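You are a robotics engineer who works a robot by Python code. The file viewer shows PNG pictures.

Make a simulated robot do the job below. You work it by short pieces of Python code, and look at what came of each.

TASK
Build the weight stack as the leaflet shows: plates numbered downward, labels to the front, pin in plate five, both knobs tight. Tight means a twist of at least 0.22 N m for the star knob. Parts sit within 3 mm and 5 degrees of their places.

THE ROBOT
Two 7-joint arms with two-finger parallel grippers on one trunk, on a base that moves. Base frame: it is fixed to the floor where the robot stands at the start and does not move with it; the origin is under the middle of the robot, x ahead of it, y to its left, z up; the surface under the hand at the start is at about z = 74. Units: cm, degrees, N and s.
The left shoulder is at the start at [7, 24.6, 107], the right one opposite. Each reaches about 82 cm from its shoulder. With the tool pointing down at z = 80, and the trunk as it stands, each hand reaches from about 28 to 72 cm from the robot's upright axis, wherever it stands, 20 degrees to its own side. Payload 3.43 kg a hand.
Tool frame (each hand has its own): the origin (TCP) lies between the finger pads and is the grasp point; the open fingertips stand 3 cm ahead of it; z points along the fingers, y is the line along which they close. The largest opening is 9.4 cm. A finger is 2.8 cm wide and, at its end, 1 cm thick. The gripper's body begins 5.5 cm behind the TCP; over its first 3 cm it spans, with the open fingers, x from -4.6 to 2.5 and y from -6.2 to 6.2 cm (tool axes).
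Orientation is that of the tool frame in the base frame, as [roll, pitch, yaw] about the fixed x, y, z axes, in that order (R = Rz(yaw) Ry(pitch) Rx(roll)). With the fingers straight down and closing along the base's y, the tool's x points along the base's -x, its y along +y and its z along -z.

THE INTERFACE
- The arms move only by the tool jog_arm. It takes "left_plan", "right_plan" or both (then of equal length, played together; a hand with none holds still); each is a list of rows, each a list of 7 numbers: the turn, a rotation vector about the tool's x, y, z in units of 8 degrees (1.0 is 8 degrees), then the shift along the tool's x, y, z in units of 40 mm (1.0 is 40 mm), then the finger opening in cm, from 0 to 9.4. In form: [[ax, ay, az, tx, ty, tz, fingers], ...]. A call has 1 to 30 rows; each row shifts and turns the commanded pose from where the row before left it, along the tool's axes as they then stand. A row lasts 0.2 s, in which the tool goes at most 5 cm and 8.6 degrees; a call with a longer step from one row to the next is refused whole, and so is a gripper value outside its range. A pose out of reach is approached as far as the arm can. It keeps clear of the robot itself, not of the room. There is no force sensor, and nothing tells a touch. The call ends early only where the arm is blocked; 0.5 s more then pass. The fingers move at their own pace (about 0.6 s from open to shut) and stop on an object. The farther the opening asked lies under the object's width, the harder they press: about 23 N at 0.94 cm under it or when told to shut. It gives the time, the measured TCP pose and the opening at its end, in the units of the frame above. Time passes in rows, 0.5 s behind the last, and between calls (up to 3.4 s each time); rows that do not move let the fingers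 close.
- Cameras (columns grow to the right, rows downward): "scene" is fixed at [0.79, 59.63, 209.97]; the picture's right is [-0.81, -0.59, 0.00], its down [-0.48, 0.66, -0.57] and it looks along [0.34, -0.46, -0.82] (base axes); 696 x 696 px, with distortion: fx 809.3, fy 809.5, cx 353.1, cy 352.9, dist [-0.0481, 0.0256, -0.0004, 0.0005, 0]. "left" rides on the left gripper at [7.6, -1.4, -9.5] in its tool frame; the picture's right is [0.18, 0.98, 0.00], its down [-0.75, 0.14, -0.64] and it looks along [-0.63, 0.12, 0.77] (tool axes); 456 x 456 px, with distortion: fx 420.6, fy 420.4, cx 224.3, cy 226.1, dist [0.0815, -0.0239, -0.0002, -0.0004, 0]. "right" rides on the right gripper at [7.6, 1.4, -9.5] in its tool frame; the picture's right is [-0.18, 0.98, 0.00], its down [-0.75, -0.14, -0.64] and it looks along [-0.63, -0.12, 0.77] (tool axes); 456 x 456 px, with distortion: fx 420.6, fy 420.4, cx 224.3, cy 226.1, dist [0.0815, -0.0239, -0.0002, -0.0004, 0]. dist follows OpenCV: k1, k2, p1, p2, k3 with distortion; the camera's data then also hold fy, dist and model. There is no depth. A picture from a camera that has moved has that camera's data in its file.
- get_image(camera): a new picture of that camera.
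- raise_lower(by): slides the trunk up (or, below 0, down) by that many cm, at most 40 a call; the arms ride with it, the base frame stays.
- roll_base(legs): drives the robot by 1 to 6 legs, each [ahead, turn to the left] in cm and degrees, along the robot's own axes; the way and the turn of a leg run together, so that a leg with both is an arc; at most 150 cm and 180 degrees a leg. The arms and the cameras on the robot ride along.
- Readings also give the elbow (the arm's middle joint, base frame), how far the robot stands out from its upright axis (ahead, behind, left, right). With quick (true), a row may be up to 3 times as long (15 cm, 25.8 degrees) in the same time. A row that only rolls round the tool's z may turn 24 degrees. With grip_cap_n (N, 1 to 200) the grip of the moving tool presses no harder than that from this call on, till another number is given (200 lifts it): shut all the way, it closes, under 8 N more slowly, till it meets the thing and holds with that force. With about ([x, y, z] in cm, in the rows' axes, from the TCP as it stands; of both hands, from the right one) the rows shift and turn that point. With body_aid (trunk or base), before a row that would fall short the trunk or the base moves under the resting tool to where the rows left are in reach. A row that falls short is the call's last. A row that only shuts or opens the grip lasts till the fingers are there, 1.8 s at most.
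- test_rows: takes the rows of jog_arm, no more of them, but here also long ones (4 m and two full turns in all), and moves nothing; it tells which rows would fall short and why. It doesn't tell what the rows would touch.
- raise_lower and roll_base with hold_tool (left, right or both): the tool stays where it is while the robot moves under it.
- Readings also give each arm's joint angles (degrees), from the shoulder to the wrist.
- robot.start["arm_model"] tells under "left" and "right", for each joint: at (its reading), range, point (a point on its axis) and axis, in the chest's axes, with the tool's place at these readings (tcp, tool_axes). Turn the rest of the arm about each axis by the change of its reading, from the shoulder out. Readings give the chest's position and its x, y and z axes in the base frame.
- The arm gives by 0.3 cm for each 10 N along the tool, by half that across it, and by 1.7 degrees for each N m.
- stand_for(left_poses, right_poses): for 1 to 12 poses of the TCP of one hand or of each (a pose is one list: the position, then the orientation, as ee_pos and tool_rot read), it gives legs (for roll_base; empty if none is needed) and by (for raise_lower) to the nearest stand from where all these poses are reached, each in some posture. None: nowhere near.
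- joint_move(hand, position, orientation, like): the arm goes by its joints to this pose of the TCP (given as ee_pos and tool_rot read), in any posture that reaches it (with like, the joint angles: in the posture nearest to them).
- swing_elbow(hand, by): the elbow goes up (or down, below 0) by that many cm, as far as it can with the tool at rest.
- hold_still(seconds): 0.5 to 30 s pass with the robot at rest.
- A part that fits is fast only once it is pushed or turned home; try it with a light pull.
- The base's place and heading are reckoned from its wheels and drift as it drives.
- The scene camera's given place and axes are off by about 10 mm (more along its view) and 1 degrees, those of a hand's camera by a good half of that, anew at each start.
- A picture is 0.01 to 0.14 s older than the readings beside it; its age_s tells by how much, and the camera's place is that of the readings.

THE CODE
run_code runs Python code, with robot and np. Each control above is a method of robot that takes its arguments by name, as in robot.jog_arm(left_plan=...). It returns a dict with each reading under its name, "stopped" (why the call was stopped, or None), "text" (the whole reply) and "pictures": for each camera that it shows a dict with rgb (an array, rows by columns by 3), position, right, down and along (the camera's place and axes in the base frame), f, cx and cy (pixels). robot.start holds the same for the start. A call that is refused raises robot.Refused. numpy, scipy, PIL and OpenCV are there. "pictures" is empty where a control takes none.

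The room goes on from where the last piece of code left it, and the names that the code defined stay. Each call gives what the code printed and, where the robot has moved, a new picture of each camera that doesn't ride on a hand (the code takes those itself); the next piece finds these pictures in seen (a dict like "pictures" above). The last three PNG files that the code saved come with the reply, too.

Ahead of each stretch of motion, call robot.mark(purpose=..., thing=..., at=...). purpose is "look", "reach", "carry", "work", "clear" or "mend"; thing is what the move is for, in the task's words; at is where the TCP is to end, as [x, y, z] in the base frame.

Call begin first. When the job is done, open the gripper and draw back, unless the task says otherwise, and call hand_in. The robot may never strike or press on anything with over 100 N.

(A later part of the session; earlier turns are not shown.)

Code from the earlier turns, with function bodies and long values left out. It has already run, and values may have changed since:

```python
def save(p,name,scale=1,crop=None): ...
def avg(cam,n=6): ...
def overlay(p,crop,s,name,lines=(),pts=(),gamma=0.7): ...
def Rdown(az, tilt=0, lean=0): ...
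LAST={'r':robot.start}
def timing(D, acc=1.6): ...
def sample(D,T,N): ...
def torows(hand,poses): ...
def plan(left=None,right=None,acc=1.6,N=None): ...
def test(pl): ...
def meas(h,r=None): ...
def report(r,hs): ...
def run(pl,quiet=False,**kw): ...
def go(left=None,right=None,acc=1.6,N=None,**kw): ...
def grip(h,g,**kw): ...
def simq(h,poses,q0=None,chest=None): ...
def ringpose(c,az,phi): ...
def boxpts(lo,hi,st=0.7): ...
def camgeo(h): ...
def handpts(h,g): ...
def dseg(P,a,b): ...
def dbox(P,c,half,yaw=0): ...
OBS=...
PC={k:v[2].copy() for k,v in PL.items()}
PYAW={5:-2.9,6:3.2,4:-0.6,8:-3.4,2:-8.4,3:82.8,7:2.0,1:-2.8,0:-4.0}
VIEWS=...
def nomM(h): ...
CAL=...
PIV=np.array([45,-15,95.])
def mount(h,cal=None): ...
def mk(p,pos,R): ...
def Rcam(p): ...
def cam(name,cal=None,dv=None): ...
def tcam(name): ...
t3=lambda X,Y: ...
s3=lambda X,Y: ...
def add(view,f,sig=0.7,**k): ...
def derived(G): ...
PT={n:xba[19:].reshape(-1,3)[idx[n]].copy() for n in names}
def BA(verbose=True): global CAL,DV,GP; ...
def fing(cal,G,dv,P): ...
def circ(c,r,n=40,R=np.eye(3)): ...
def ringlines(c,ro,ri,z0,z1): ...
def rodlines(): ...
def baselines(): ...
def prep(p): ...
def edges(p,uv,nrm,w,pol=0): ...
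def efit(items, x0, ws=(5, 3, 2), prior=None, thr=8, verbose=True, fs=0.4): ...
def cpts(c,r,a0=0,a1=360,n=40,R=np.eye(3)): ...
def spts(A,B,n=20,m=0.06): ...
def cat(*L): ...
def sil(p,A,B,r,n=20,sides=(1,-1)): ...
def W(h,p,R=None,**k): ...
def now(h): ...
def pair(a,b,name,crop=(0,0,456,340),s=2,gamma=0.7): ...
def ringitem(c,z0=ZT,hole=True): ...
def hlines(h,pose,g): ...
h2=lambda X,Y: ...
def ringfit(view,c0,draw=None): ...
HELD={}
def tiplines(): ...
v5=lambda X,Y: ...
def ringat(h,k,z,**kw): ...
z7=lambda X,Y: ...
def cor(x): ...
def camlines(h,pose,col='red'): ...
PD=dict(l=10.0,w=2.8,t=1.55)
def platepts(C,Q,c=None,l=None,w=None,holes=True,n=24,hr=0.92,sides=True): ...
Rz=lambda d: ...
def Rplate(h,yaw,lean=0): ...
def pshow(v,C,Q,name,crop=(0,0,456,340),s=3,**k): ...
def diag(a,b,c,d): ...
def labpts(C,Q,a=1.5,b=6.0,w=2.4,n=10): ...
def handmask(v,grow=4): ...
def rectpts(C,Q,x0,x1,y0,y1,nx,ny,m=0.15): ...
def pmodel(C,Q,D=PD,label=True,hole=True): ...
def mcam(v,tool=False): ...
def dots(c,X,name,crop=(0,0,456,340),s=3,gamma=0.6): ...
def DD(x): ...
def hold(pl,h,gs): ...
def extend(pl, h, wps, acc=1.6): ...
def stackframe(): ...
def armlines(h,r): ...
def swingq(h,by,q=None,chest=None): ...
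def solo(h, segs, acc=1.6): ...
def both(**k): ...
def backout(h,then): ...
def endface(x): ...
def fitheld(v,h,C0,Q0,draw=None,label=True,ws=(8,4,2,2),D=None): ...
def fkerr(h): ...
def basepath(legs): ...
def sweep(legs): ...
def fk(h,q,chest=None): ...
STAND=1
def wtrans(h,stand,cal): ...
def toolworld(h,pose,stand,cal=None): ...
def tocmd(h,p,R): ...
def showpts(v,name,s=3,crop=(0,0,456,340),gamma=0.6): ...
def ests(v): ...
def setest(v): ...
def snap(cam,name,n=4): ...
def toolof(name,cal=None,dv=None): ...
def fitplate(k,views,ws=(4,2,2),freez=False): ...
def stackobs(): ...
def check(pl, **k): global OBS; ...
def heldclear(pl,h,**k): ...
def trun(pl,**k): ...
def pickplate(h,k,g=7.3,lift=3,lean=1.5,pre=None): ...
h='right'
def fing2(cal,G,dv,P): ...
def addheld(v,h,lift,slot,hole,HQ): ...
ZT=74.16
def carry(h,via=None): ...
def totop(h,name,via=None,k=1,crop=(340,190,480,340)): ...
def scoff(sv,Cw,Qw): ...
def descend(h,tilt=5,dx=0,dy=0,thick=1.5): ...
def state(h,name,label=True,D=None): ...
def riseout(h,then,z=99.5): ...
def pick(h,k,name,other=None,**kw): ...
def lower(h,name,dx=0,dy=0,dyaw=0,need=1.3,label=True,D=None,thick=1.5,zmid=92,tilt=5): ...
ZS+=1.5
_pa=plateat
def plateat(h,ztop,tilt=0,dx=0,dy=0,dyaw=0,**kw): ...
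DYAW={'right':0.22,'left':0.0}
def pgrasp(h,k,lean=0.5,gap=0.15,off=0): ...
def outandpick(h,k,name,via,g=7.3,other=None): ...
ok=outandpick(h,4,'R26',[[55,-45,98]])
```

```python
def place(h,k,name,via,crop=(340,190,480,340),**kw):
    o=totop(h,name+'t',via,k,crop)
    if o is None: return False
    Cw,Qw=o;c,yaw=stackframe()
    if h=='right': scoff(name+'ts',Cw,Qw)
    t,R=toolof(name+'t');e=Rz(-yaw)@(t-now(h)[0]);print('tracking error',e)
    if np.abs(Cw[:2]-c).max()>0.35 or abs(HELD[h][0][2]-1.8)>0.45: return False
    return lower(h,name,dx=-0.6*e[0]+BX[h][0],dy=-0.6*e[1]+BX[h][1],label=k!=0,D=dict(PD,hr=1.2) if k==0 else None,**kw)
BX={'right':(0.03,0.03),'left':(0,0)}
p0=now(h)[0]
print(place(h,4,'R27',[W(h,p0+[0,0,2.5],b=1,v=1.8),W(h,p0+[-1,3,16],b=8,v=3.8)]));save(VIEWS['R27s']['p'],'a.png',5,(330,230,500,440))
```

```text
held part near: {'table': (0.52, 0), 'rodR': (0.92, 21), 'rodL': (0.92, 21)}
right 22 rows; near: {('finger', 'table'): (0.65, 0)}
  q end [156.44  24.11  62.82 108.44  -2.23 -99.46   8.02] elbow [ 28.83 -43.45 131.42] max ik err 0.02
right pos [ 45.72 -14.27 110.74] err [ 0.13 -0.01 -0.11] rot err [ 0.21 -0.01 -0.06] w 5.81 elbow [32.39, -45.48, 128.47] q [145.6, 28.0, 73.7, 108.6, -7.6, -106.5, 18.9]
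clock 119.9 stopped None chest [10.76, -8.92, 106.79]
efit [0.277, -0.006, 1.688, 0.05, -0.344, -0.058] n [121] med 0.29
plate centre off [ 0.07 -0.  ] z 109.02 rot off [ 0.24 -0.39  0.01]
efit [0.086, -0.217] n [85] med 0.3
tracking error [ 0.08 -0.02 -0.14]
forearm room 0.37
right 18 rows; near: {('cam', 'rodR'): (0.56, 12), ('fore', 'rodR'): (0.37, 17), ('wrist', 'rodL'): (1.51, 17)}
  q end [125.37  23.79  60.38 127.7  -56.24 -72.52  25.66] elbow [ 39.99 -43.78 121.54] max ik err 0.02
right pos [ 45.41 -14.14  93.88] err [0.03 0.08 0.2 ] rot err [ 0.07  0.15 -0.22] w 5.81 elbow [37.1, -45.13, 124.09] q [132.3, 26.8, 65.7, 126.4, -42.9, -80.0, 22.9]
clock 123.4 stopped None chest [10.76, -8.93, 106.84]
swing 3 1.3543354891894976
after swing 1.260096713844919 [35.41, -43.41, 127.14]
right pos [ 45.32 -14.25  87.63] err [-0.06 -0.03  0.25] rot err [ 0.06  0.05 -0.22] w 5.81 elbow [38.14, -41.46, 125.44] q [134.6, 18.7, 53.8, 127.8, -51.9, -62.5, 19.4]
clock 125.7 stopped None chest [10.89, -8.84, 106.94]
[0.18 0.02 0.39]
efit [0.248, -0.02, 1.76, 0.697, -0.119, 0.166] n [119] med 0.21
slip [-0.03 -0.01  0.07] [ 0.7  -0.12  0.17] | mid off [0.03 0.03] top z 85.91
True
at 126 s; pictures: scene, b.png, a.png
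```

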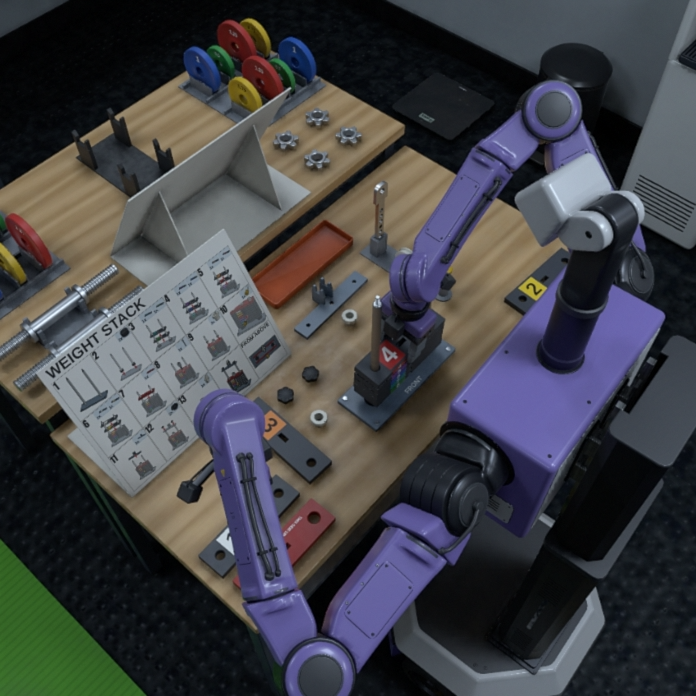

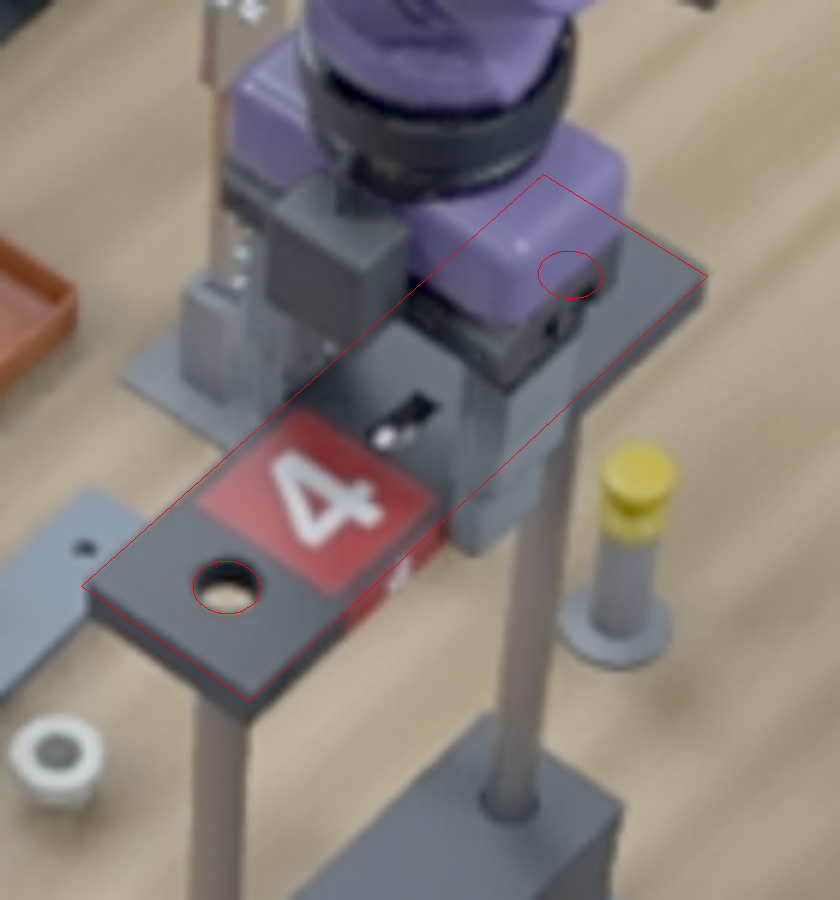

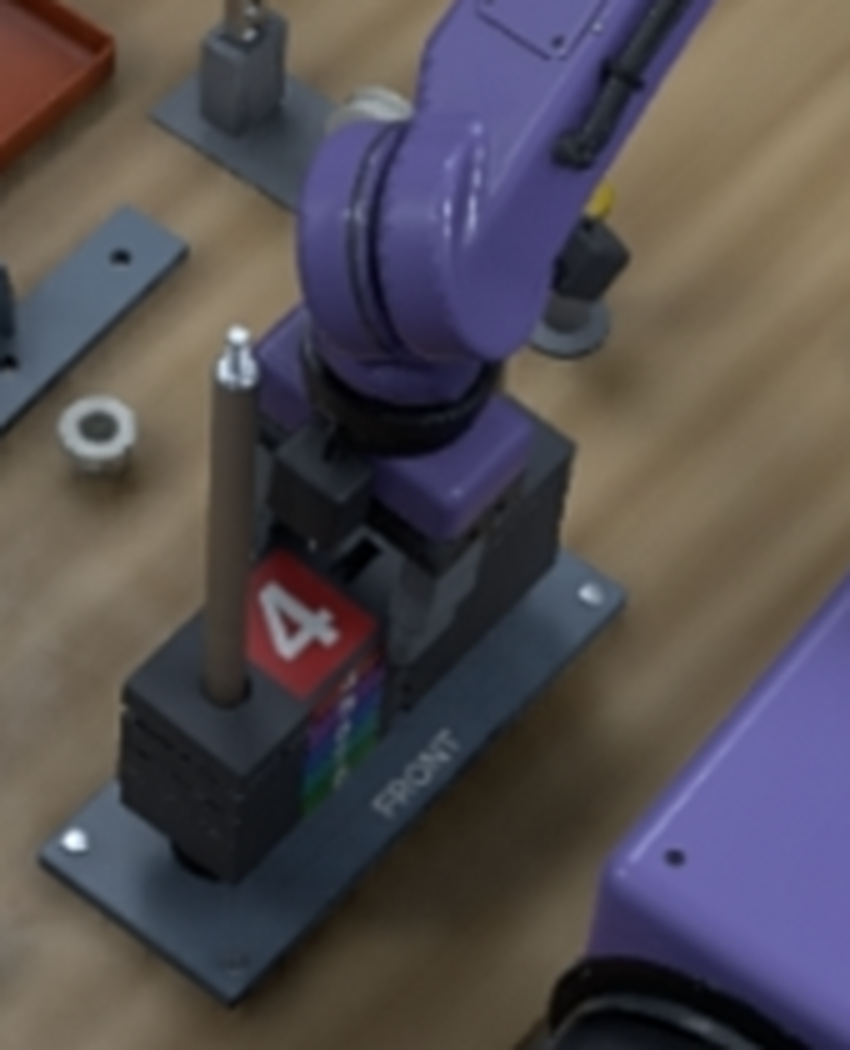

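```python
ZS+=1.5;stackobs();ZT=74.1;ZP=75.56
fitplate(3,['L17','S22']);PC[2][2]=ZP
p2,R2_=pgrasp('right',2);p3,R3_=pgrasp('left',3)
sr=solo('right',riseout('right',[W('right',[52,-45,98],R2_,b=8),W('right',p2+[0.5,-0.5,7],R2_)]))
sl=solo('left',[[W('left',p3+[-1,3,11],Rplate('left',PYAW[3]+15,0.5),b=5),W('left',p3+[0,0,6.5],R3_)]])
pl=both(right=sr,left=sl);check(pl,thr=1.5)
robot.mark(purpose='reach',thing='plate 3 (right hand clears plate 4, on to plate 2)',at=p3.tolist())
if trun(pl):
    snap('left','L28');snap('right','R28');snap('scene','S28')
    for k,v,n in((3,'L28','a.png'),(2,'R28','b.png')):
        fitplate(k,[v],ws=(8,4,2),freez=True);dots(cam(v),pmodel(PC[k],Rz(PYAW[k]))[0],n,s=2)
    c,yaw=stackframe();efit([(cam('S28'),lambda x:pmodel(np.array([*c,x[0]]),Rz(yaw),hole=False))],[ZS],ws=(3,2))
```

```text
3 efit [54.342, 9.9, -97.3] n [57, 165] med 0.16
right 22 rows; near: {('cam', 'rodR'): (0.56, 0), ('fore', 'rodR'): (1.37, 1), ('finger', 'stack'): (0.84, 0)}
  q end [ 141.33  144.02   51.55  141.54  -44.36 -163.66   -5.04] elbow [  4.19 -52.16  88.57] max ik err 0.02
left 22 rows; near: {}
  q end [ 122.7    50.41   46.51  120.06  -57.91  -77.01 -103.92] elbow [ 37.29  35.94 116.1 ] max ik err 0.01
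right pos [ 34.75 -53.44  84.22] err [ 0.22  0.03 -0.06] rot err [ 0.28 -0.14 -0.02] w 7.59 elbow [2.56, -55.18, 93.8] q [128.3, 135.8, 57.5, 141.2, -57.9, -137.0, -21.5]
left pos [54.51 10.13 83.64] err [ 0.   -0.11 -0.14] rot err [-0.46  0.36  0.09] w 7.59 elbow [36.89, 36.78, 114.34] q [117.8, 53.2, 52.1, 119.6, -58.5, -81.4, -102.4]
clock 131.2 stopped None chest [10.56, -8.96, 106.71]
3 efit [54.246, 9.939, -97.282, 75.454] n [136] med 0.31
2 efit [33.471, -53.159, -8.667, 75.507] n [164] med 0.14
efit [85.77] n [162] med 0.23
at 131 s; pictures: scene, a.png, b.png
```

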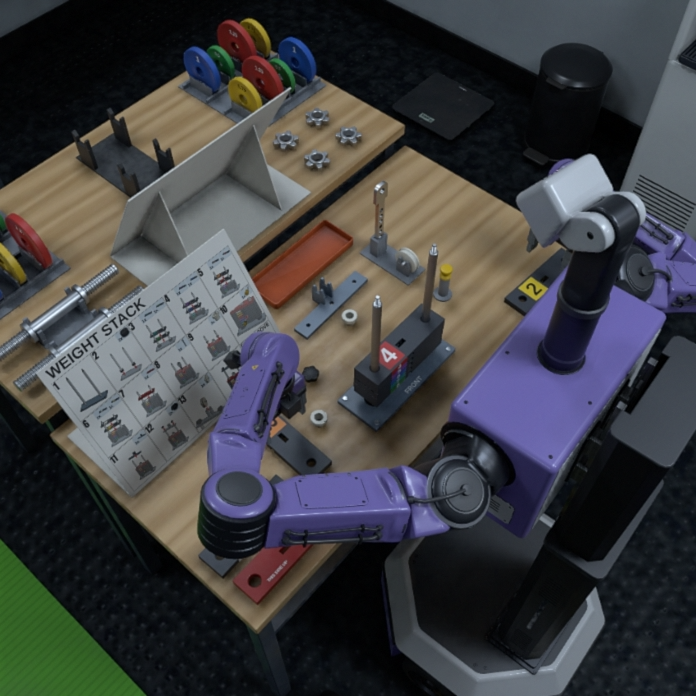

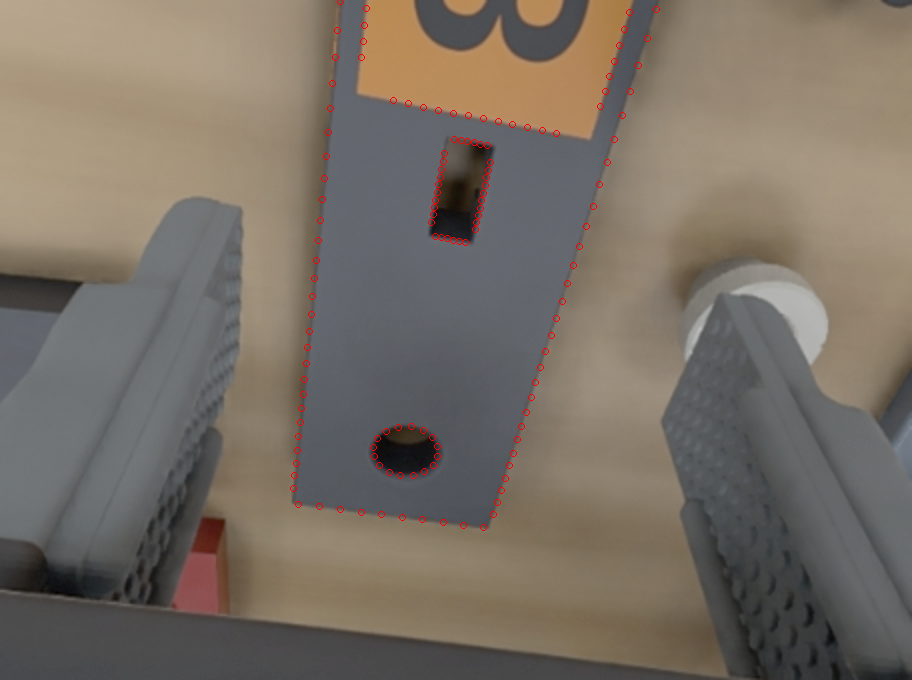

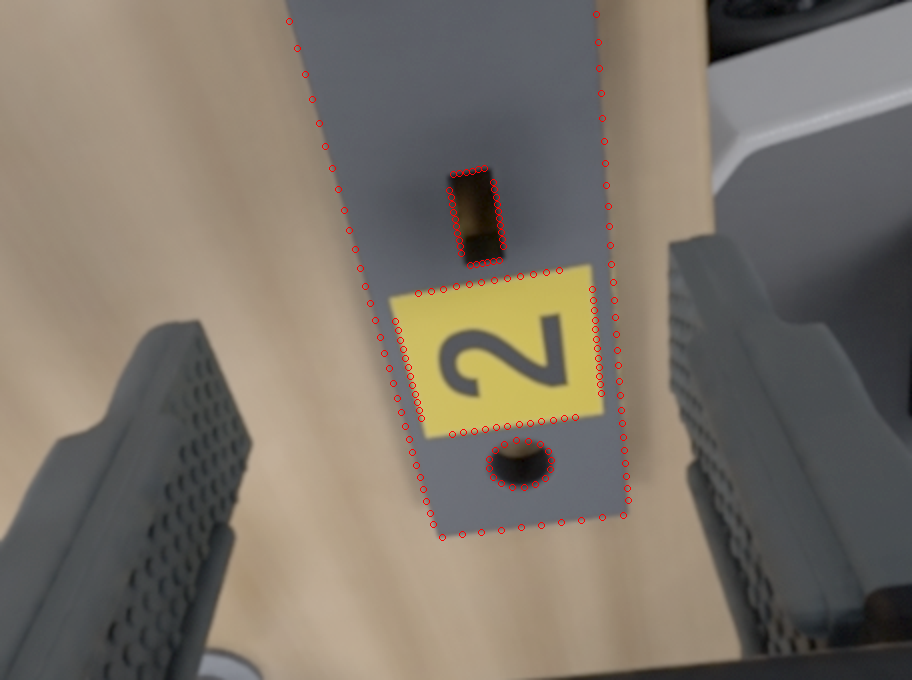

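```python
cs=cam('S28')
print(efit([(cs,lambda x:rectpts(np.array([*c,x[0]]),Rz(yaw),-PD['lw'],PD['lw'],PD['la'],PD['lb'],12,12))],[85.6],ws=(2,1.5)))
for v,z in(('S12',79.4),('S16',80.9),('S22',82.5)): efit([(cam(v),lambda x:rectpts(np.array([*c,x[0]]),Rz(yaw),-PD['lw'],PD['lw'],PD['la'],PD['lb'],12,12))],[z],ws=(2,1.5))
p=avg('scene',10);overlay(p,(340,300,460,420),9,'b.png',gamma=0.5)
ZS=85.6;stackobs();h='left'
ok=pick(h,3,'L29',lean=0.5);print(ok)
```

```text
efit [85.933] n [37] med 0.12
[85.93]
efit [79.512] n [36] med 0.22
efit [80.973] n [37] med 0.09
efit [82.592] n [37] med 0.13
left 9 rows; near: {('finger', 'table'): (0.13, 4)}
  q end [ 109.42   50.54   50.1   116.78  -68.96  -73.29 -103.01] elbow [ 38.57  35.74 111.63] max ik err 0.01
left pos [54.31 10.3  77.4 ] err [-0.1   0.02  0.12] rot err [-0.36  0.35  0.07] w 5.82 elbow [38.88, 35.96, 111.98] q [110.3, 50.4, 49.0, 117.0, -68.4, -72.4, -103.5]
clock 133.8 stopped None chest [10.55, -8.96, 106.71]
efit [0.115, 0.025, 1.792, 0.379, 0.498, -0.156] n [98] med 0.26
expected [-0.    0.01  1.82]
True
at 134 s; pictures: scene, b.png, a.png
```

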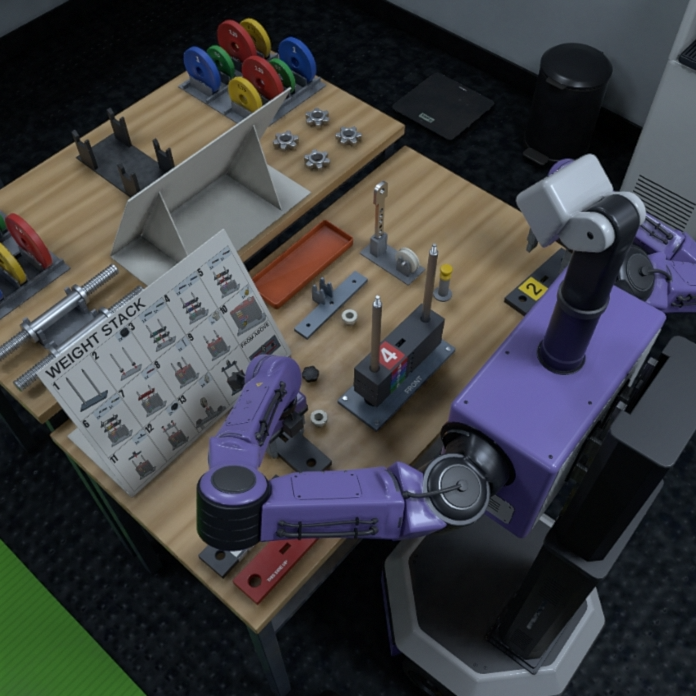

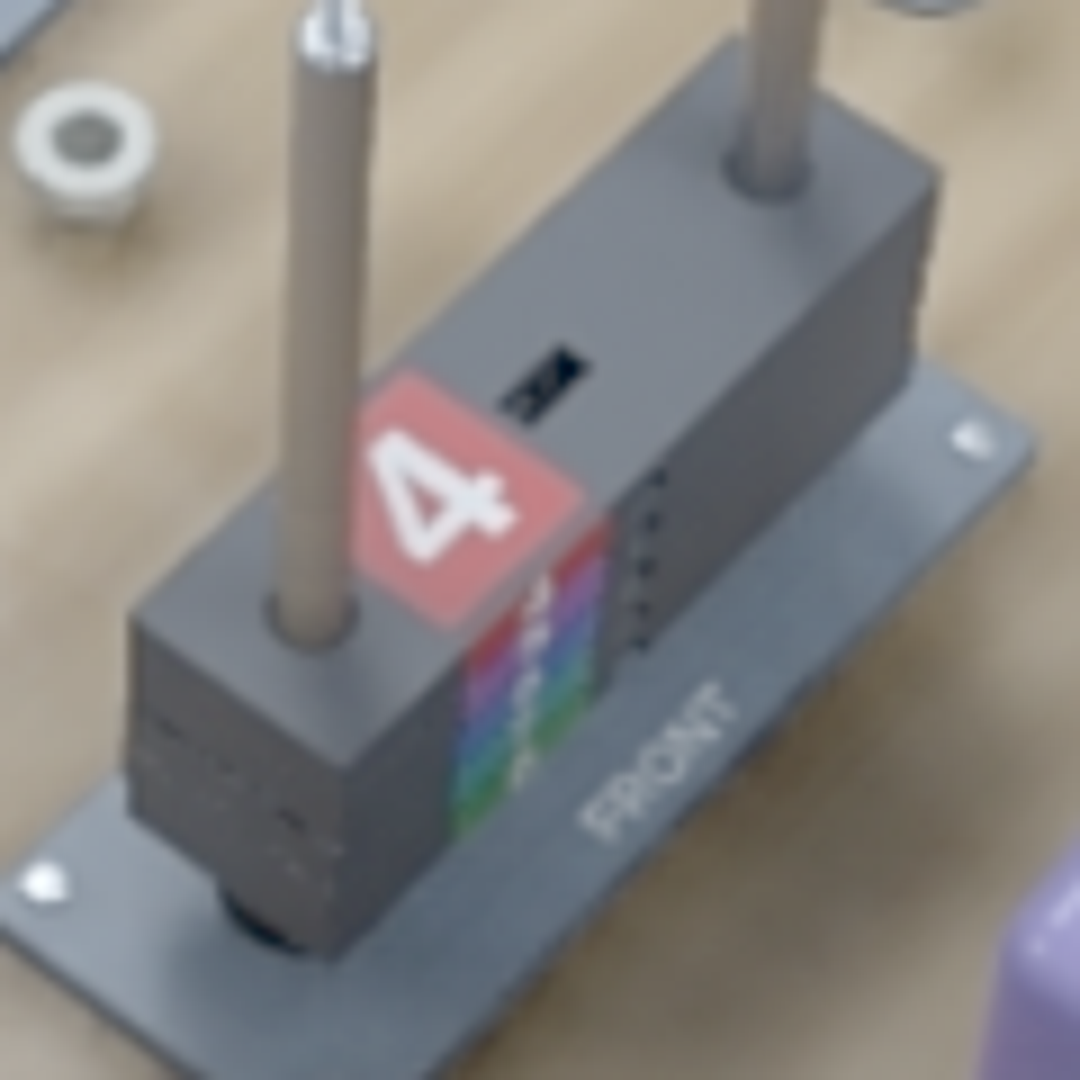

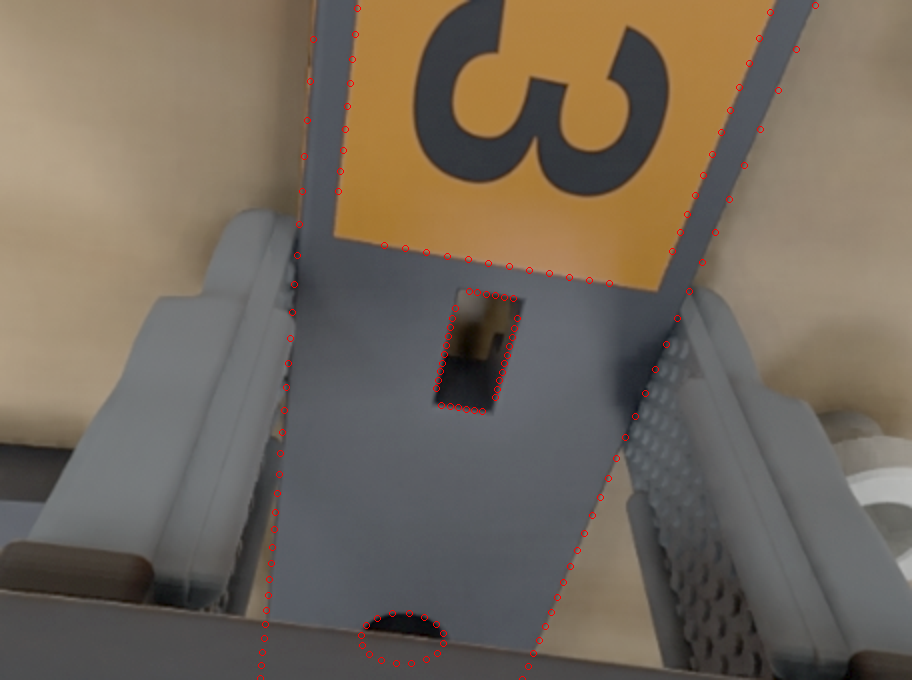

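```python
ZS=85.7;stackobs();PD['t']=1.6
p0,Rp=now(h)
via=[W(h,p0+[0,0,2.5],b=1,v=1.8),W(h,p0+[-2,1,15],Rplate('left',-65),b=8,v=3.8)]
print(place(h,3,'L30',via,thick=1.6));save(VIEWS['L30s']['p'],'a.png',5,(330,230,500,440))
```

```text
held part near: {'table': (0.34, 0), 'leaflet': (1.62, 0), 'rodL': (0.92, 20), 'rodR': (0.92, 20)}
left 21 rows; near: {('finger', 'table'): (0.69, 0)}
  q end [160.38   4.66  59.75  95.34   7.79 -93.53  -2.47] elbow [ 29.44  14.91 133.6 ] max ik err 0.01
left pos [ 45.7  -14.38 111.  ] err [0.16 0.28 0.01] rot err [-0.4   0.33 -0.18] w 5.82 elbow [34.44, 17.59, 131.1] q [148.7, 10.6, 71.3, 95.9, -2.9, -99.8, 10.0]
clock 139.0 stopped None chest [10.79, -8.86, 106.83]
efit [0.115, 0.013, 1.833, 0.023, -0.708, 0.076] n [96] med 0.17
plate centre off [0.19 0.27] z 109.21 rot off [-0.43 -0.51 -0.1 ]
tracking error [0.18 0.3  0.05]
forearm room 2.94
left 17 rows; near: {('cam', 'rodL'): (0.66, 16)}
  q end [136.46   1.65  59.3  114.01 -39.01 -61.09  12.7 ] elbow [ 39.55  13.19 126.83] max ik err 0.02
left pos [ 45.38 -14.64  89.46] err [0.15 0.18 0.06] rot err [-0.38  0.22 -0.18] w 5.82 elbow [39.49, 13.37, 126.51] q [135.9, 2.6, 59.5, 114.2, -39.5, -61.5, 12.6]
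clock 142.9 stopped None chest [10.8, -8.9, 106.97]
[0.15 0.13 0.25]
efit [0.106, 0.019, 1.861, 0.831, 0.394, 0.087] n [100] med 0.21
slip [-0.01  0.01  0.03] [0.83 0.39 0.09] | mid off [ 0.05 -0.02] top z 87.66
True
at 143 s; pictures: scene, b.png, a.png
```

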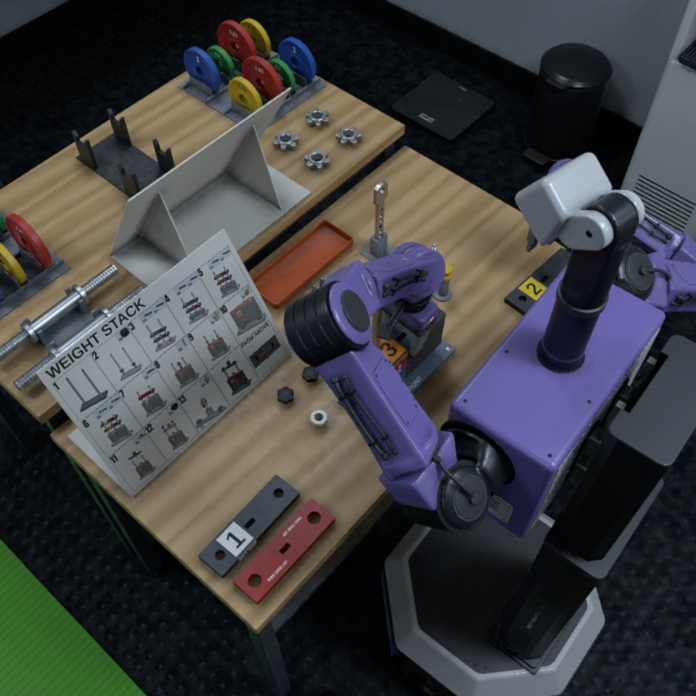

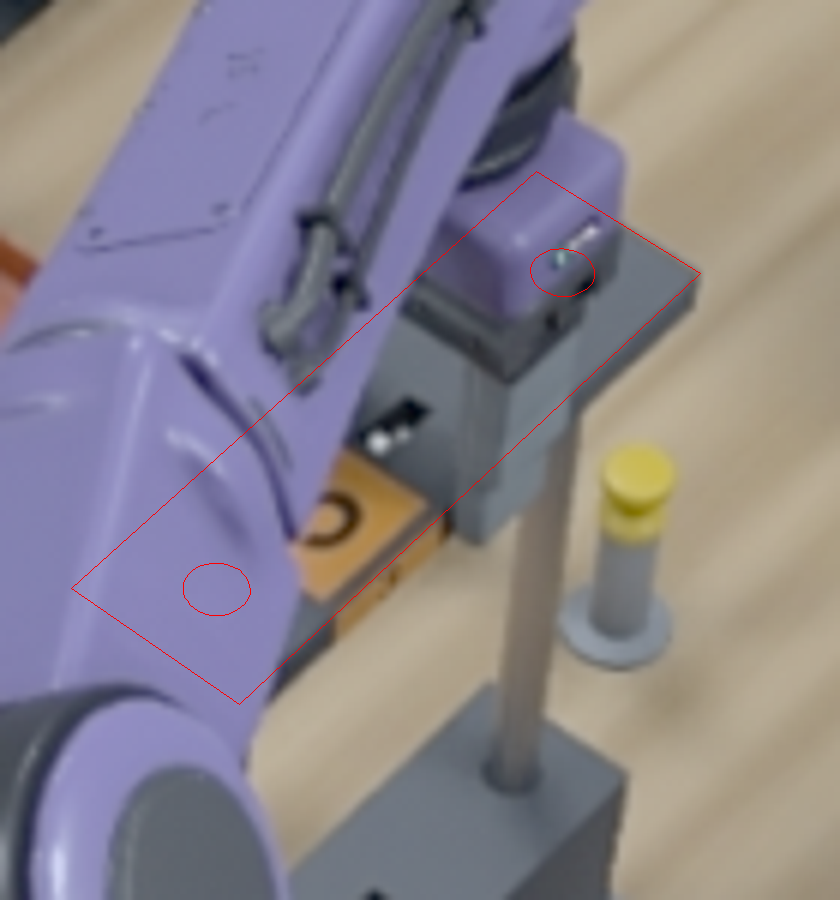

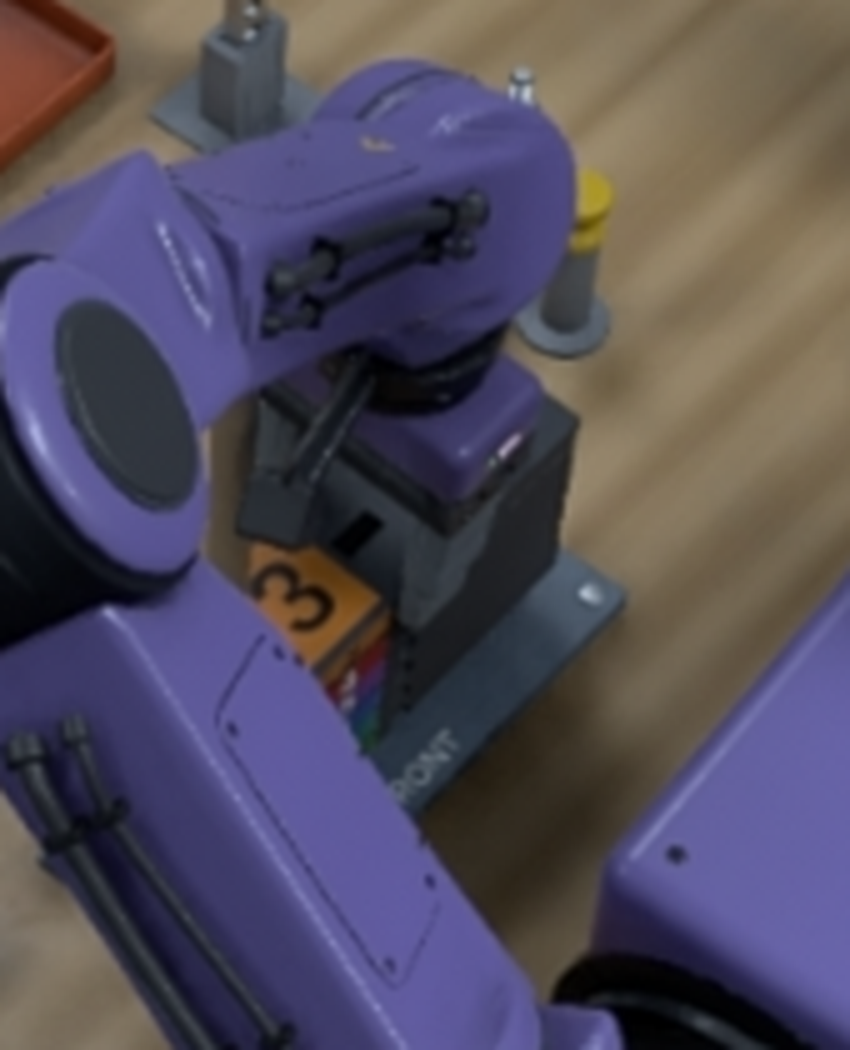

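```python
ZS+=1.6;stackobs()
fitplate(1,['L17','S22']);p1,R1_=pgrasp('left',1)
sl=solo('left',riseout('left',[W('left',[55,12,99],R1_,b=8),W('left',p1+[0,0,6.5],R1_,g=7.2)]))
h='right';ok=pick(h,2,'R31',other={'left':sl},lean=0.5);print(ok)
snap('left','L31');snap('scene','S31');fitplate(1,['L31'],ws=(8,4,2),freez=True);dots(cam('L31'),pmodel(PC[1],Rz(PYAW[1]))[0],'b.png',s=2)
efit([(cam('S31'),lambda x:rectpts(np.array([*c,x[0]]),Rz(yaw),-PD['lw'],PD['lw'],PD['la'],PD['lb'],12,12))],[ZS],ws=(2,1.5));
```

```text
1 efit [48.262, 26.676, -2.867] n [103, 167] med 0.22
right 20 rows; near: {('finger', 'table'): (0.13, 4)}
  q end [ 131.55  145.6    43.82  139.    -79.66 -128.92  -34.2 ] elbow [  0.89 -51.28  90.3 ] max ik err 0.01
left 20 rows; near: {('cam', 'rodL'): (0.66, 1), ('finger', 'stack'): (0.75, 0)}
  q end [ 146.43  101.01   28.99  130.02  -64.06 -111.84  -20.1 ] elbow [ 19.3   44.19 102.11] max ik err 0.02
right pos [ 33.96 -52.86  77.32] err [-0.1   0.13  0.04] rot err [ 0.23  0.17 -0.25] w 5.81 elbow [0.11, -55.15, 95.75] q [119.7, 136.4, 49.0, 139.1, -80.0, -114.5, -36.0]
left pos [48.15 27.19 83.52] err [-0.13  0.24 -0.26] rot err [-0.4   0.12 -0.14] w 7.24 elbow [18.78, 44.29, 101.72] q [144.9, 101.5, 30.7, 129.9, -63.8, -112.0, -20.9]
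clock 147.5 stopped None chest [10.7, -8.89, 106.83]
efit [0.018, -0.002, 1.749, -0.034, -0.182, -0.024] n [120] med 0.18
expected [-0.   -0.01  1.77]
True
1 efit [48.271, 26.646, -2.787, 75.497] n [139] med 0.15
efit [87.509] n [36] med 0.11
at 148 s; pictures: scene, a.png, b.png
```

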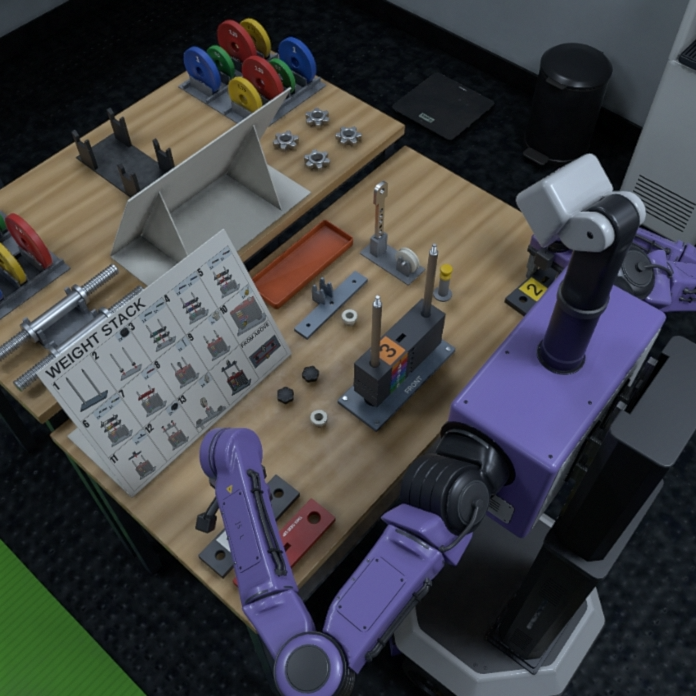

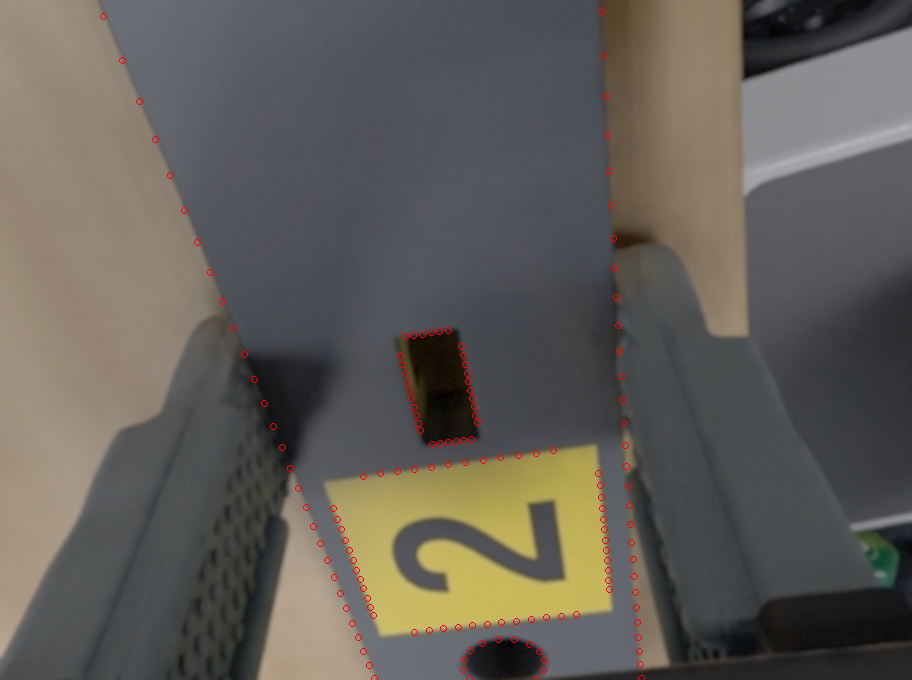

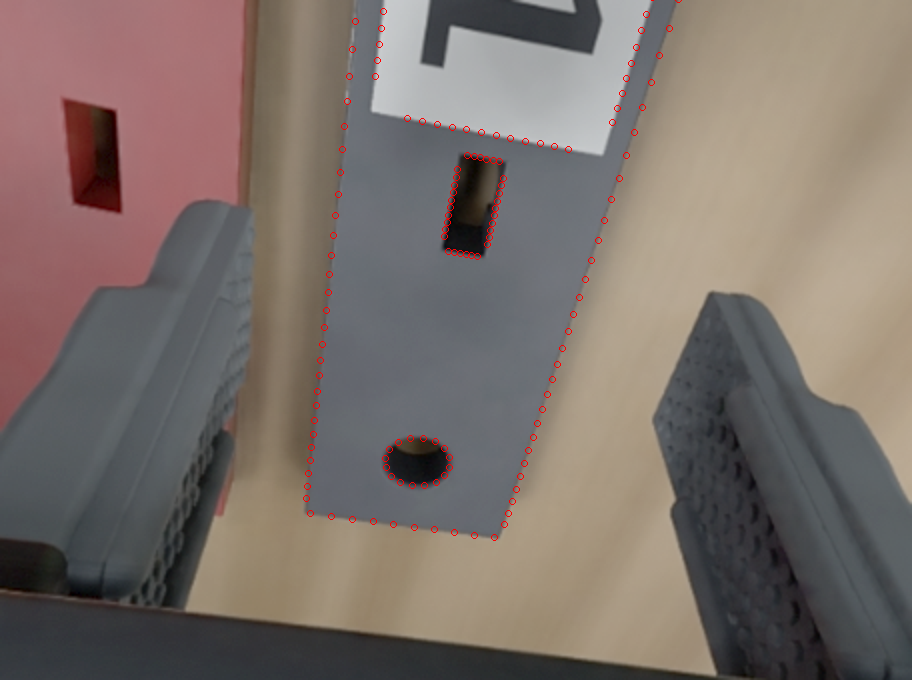

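```python
p0,Rp=now(h)
via=[W(h,p0+[0.5,0,2.5],b=1,v=1.8),W(h,p0+[14,0,15],Rplate('right',-6),b=8,v=3.8)]
print(place(h,2,'R32',via,thick=1.6));save(VIEWS['R32s']['p'],'a.png',5,(330,230,500,440))
```

```text
held part near: {'table': (0.44, 0), 'rodR': (0.92, 21), 'rodL': (0.92, 21)}
right 22 rows; near: {('finger', 'table'): (0.68, 0)}
  q end [ 131.98   30.33   87.55  108.5    -9.95 -118.3    31.8 ] elbow [ 36.32 -46.39 124.46] max ik err 0.0
right pos [ 45.4  -14.66 110.9 ] err [-0.19 -0.12 -0.05] rot err [ 0.07  0.01 -0.27] w 5.81 elbow [36.04, -46.83, 124.61] q [132.2, 30.5, 87.6, 109.0, -10.0, -117.9, 32.2]
clock 153.2 stopped None chest [10.69, -8.87, 106.8]
efit [0.021, -0.003, 1.764, -0.001, -0.033, -0.014] n [120] med 0.25
plate centre off [-0.26 -0.02] z 109.09 rot off [ 0.09 -0.06 -0.11]
efit [0.134, -0.193] n [86] med 0.22
tracking error [-0.26 -0.04 -0.09]
forearm room 1.26
right 16 rows; near: {('cam', 'rodR'): (0.29, 11), ('fore', 'rodR'): (1.26, 15)}
  q end [110.05  32.21  78.68 127.3  -52.93 -95.93  34.41] elbow [ 41.17 -47.42 115.2 ] max ik err 0.02
right pos [ 45.43 -14.55  93.81] err [-0.13 -0.07  0.05] rot err [ 0.19  0.27 -0.19] w 5.81 elbow [40.19, -47.48, 117.07] q [114.6, 32.4, 80.0, 126.5, -46.5, -97.2, 33.5]
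clock 156.6 stopped None chest [10.64, -8.91, 106.76]
swing 0 1.3599512618389067
after swing 1.3599512618389067 [40.19, -47.48, 117.07]
right pos [ 45.33 -14.49  91.13] err [-0.23 -0.01  0.19] rot err [ 0.18  0.17 -0.19] w 5.81 elbow [41.09, -47.41, 115.32] q [110.4, 32.2, 78.6, 127.5, -52.6, -95.6, 34.6]
clock 157.8 stopped None chest [10.7, -8.79, 106.91]
[-0.18  0.12  0.19]
efit [-0.043, -0.02, 1.852, -0.6, 0.026, 0.276] n [120] med 0.19
slip [-0.06 -0.02  0.09] [-0.6   0.03  0.28] | mid off [0.01 0.13] top z 89.23
True
at 158 s; pictures: scene, b.png, a.png
```

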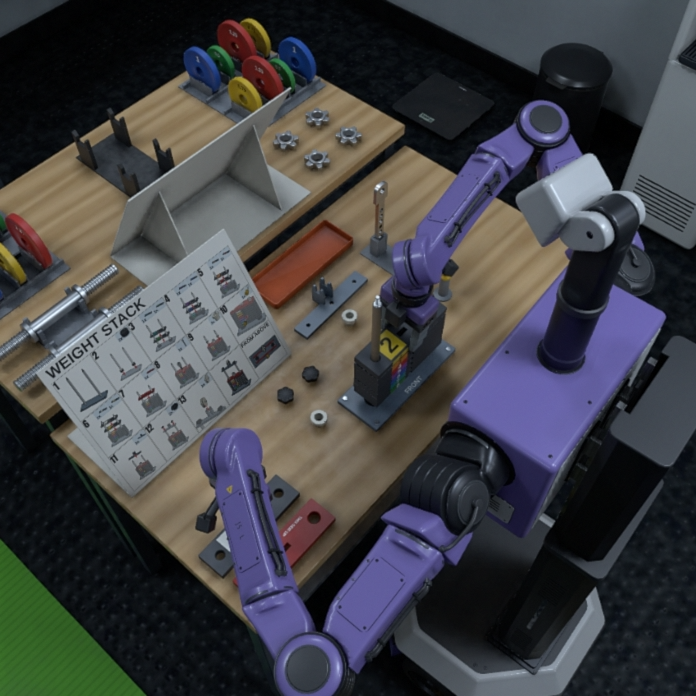

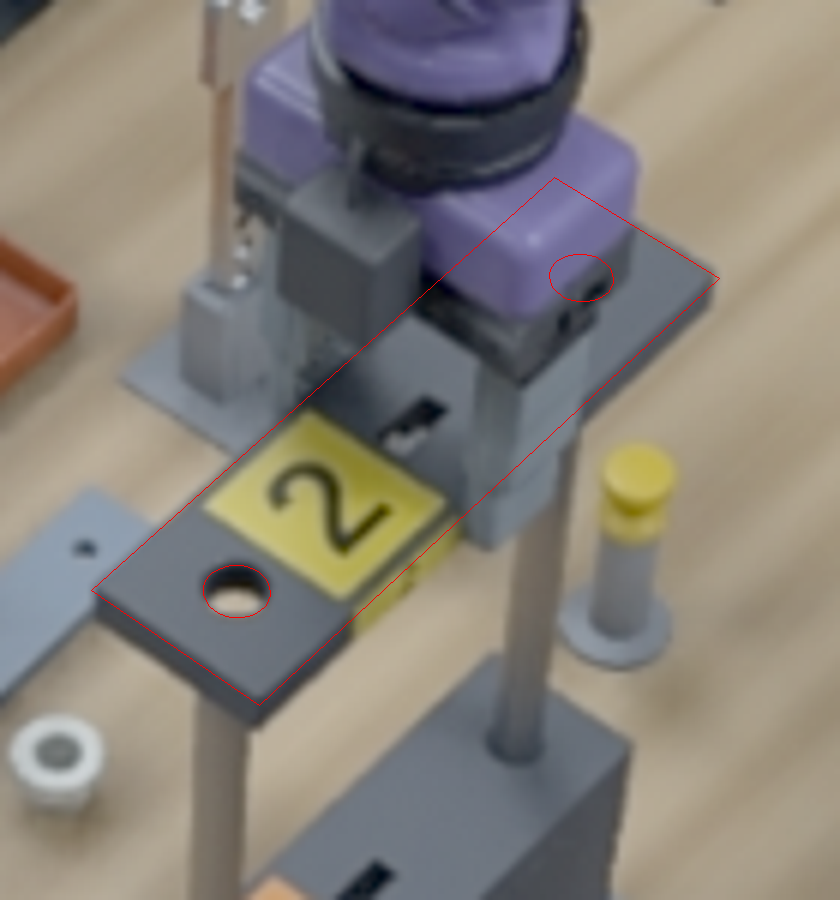

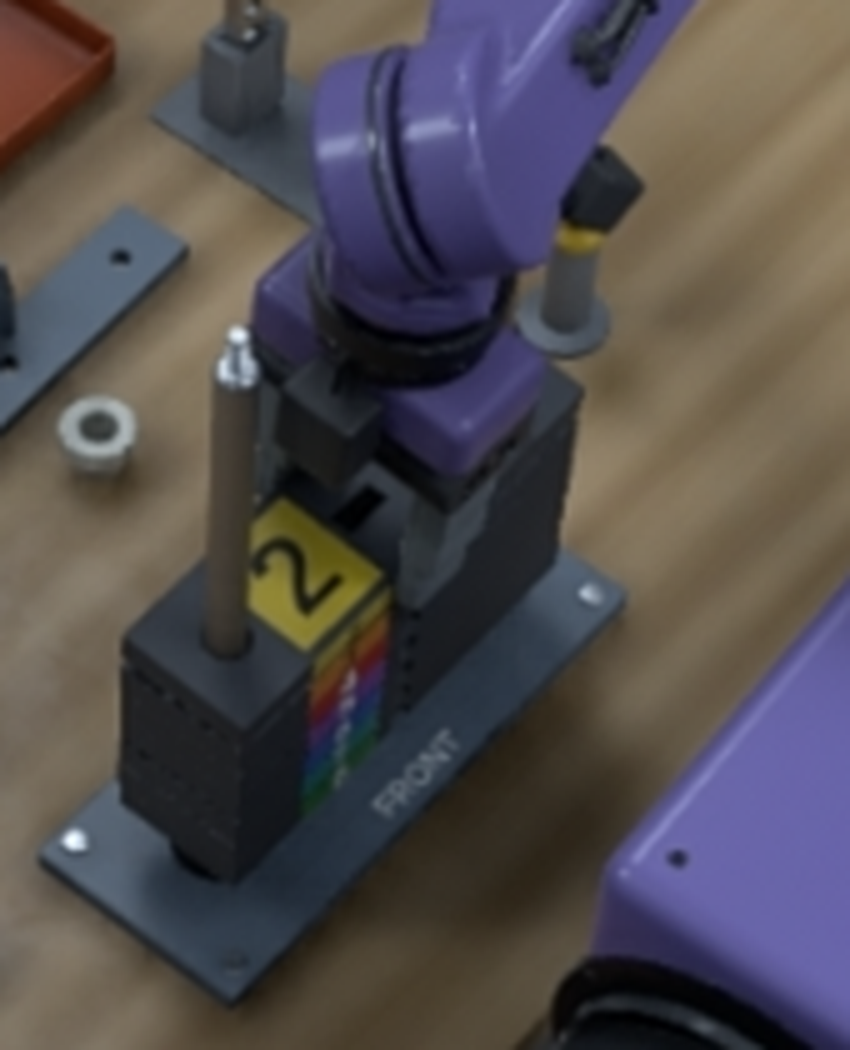

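```python
ZS+=1.6;stackobs();print(PT['stemeye'],PT['holderFL'],PT['holderFR'],PT['holderBL'])
d=PT['holderBL']-PT['holderFL'];HYAW=np.degrees(np.arctan2(d[1],d[0]));print(HYAW)
Rst=Rdown(180+HYAW)
OBS['stem']=lambda P:dseg(P,[67.0,-39.4,74],[67.0,-39.4,93])-1.4
sr=solo('right',riseout('right',[W('right',[60,-26,104],Rdown(-135),b=6),W('right',[*PT['stemeye'][:2],102],Rst,g=5.0)],z=100.5))
h='left';PC[1][2]=75.56;ok=pick(h,1,'L33',other={'right':sr},lean=0.5,g=7.0);print(ok)
snap('right','R33');snap('scene','S33');save(VIEWS['R33']['p'],'b.png',3,(0,0,456,340))
overlay(cam('L5'),(360,0,456,190),6,'c.png')
efit([(cam('S33'),lambda x:rectpts(np.array([*c,x[0]]),Rz(yaw),-PD['lw'],PD['lw'],PD['la'],PD['lb'],12,12))],[ZS],ws=(2,1.5));
```

```text
[ 67.08 -39.4   92.87] [ 56.64 -35.33  74.48] [ 56.1  -41.19  74.32] [ 70.32 -36.51  74.39]
-4.938944608128273
left 21 rows; near: {('finger', 'plate0'): (0.49, 4), ('finger', 'table'): (0.13, 4)}
  q end [144.65  95.94  17.55 126.76 -77.1  -93.64 -26.95] elbow [ 20.41  44.46 103.57] max ik err 0.02
right 21 rows; near: {('cam', 'rodR'): (0.29, 0), ('fore', 'rodR'): (1.28, 0), ('finger', 'stack'): (0.64, 0)}
  q end [ 124.86   41.36   59.76   76.13  -28.02 -110.99   66.92] elbow [ 36.46 -51.44 119.09] max ik err 0.01
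left pos [48.05 27.18 77.18] err [-0.24  0.26 -0.1 ] rot err [ 0.02  0.4  -0.12] w 5.78 elbow [19.99, 44.4, 103.03] q [144.0, 97.2, 18.8, 126.6, -76.4, -95.4, -27.4]
right pos [ 67.4  -39.07 102.14] err [-0.2  -0.08  0.13] rot err [ 0.41  0.07 -0.18] w 5.01 elbow [36.01, -51.63, 118.98] q [125.8, 41.2, 58.4, 76.3, -27.2, -110.2, 66.4]
clock 162.5 stopped None chest [10.66, -8.78, 106.89]
efit [-0.254, 0.017, 1.71, 0.156, -0.401, 0.01] n [90] med 0.17
expected [-0.    0.01  1.71]
True
efit [89.147] n [37] med 0.14
at 162 s; pictures: scene, a.png, b.png, c.png
```

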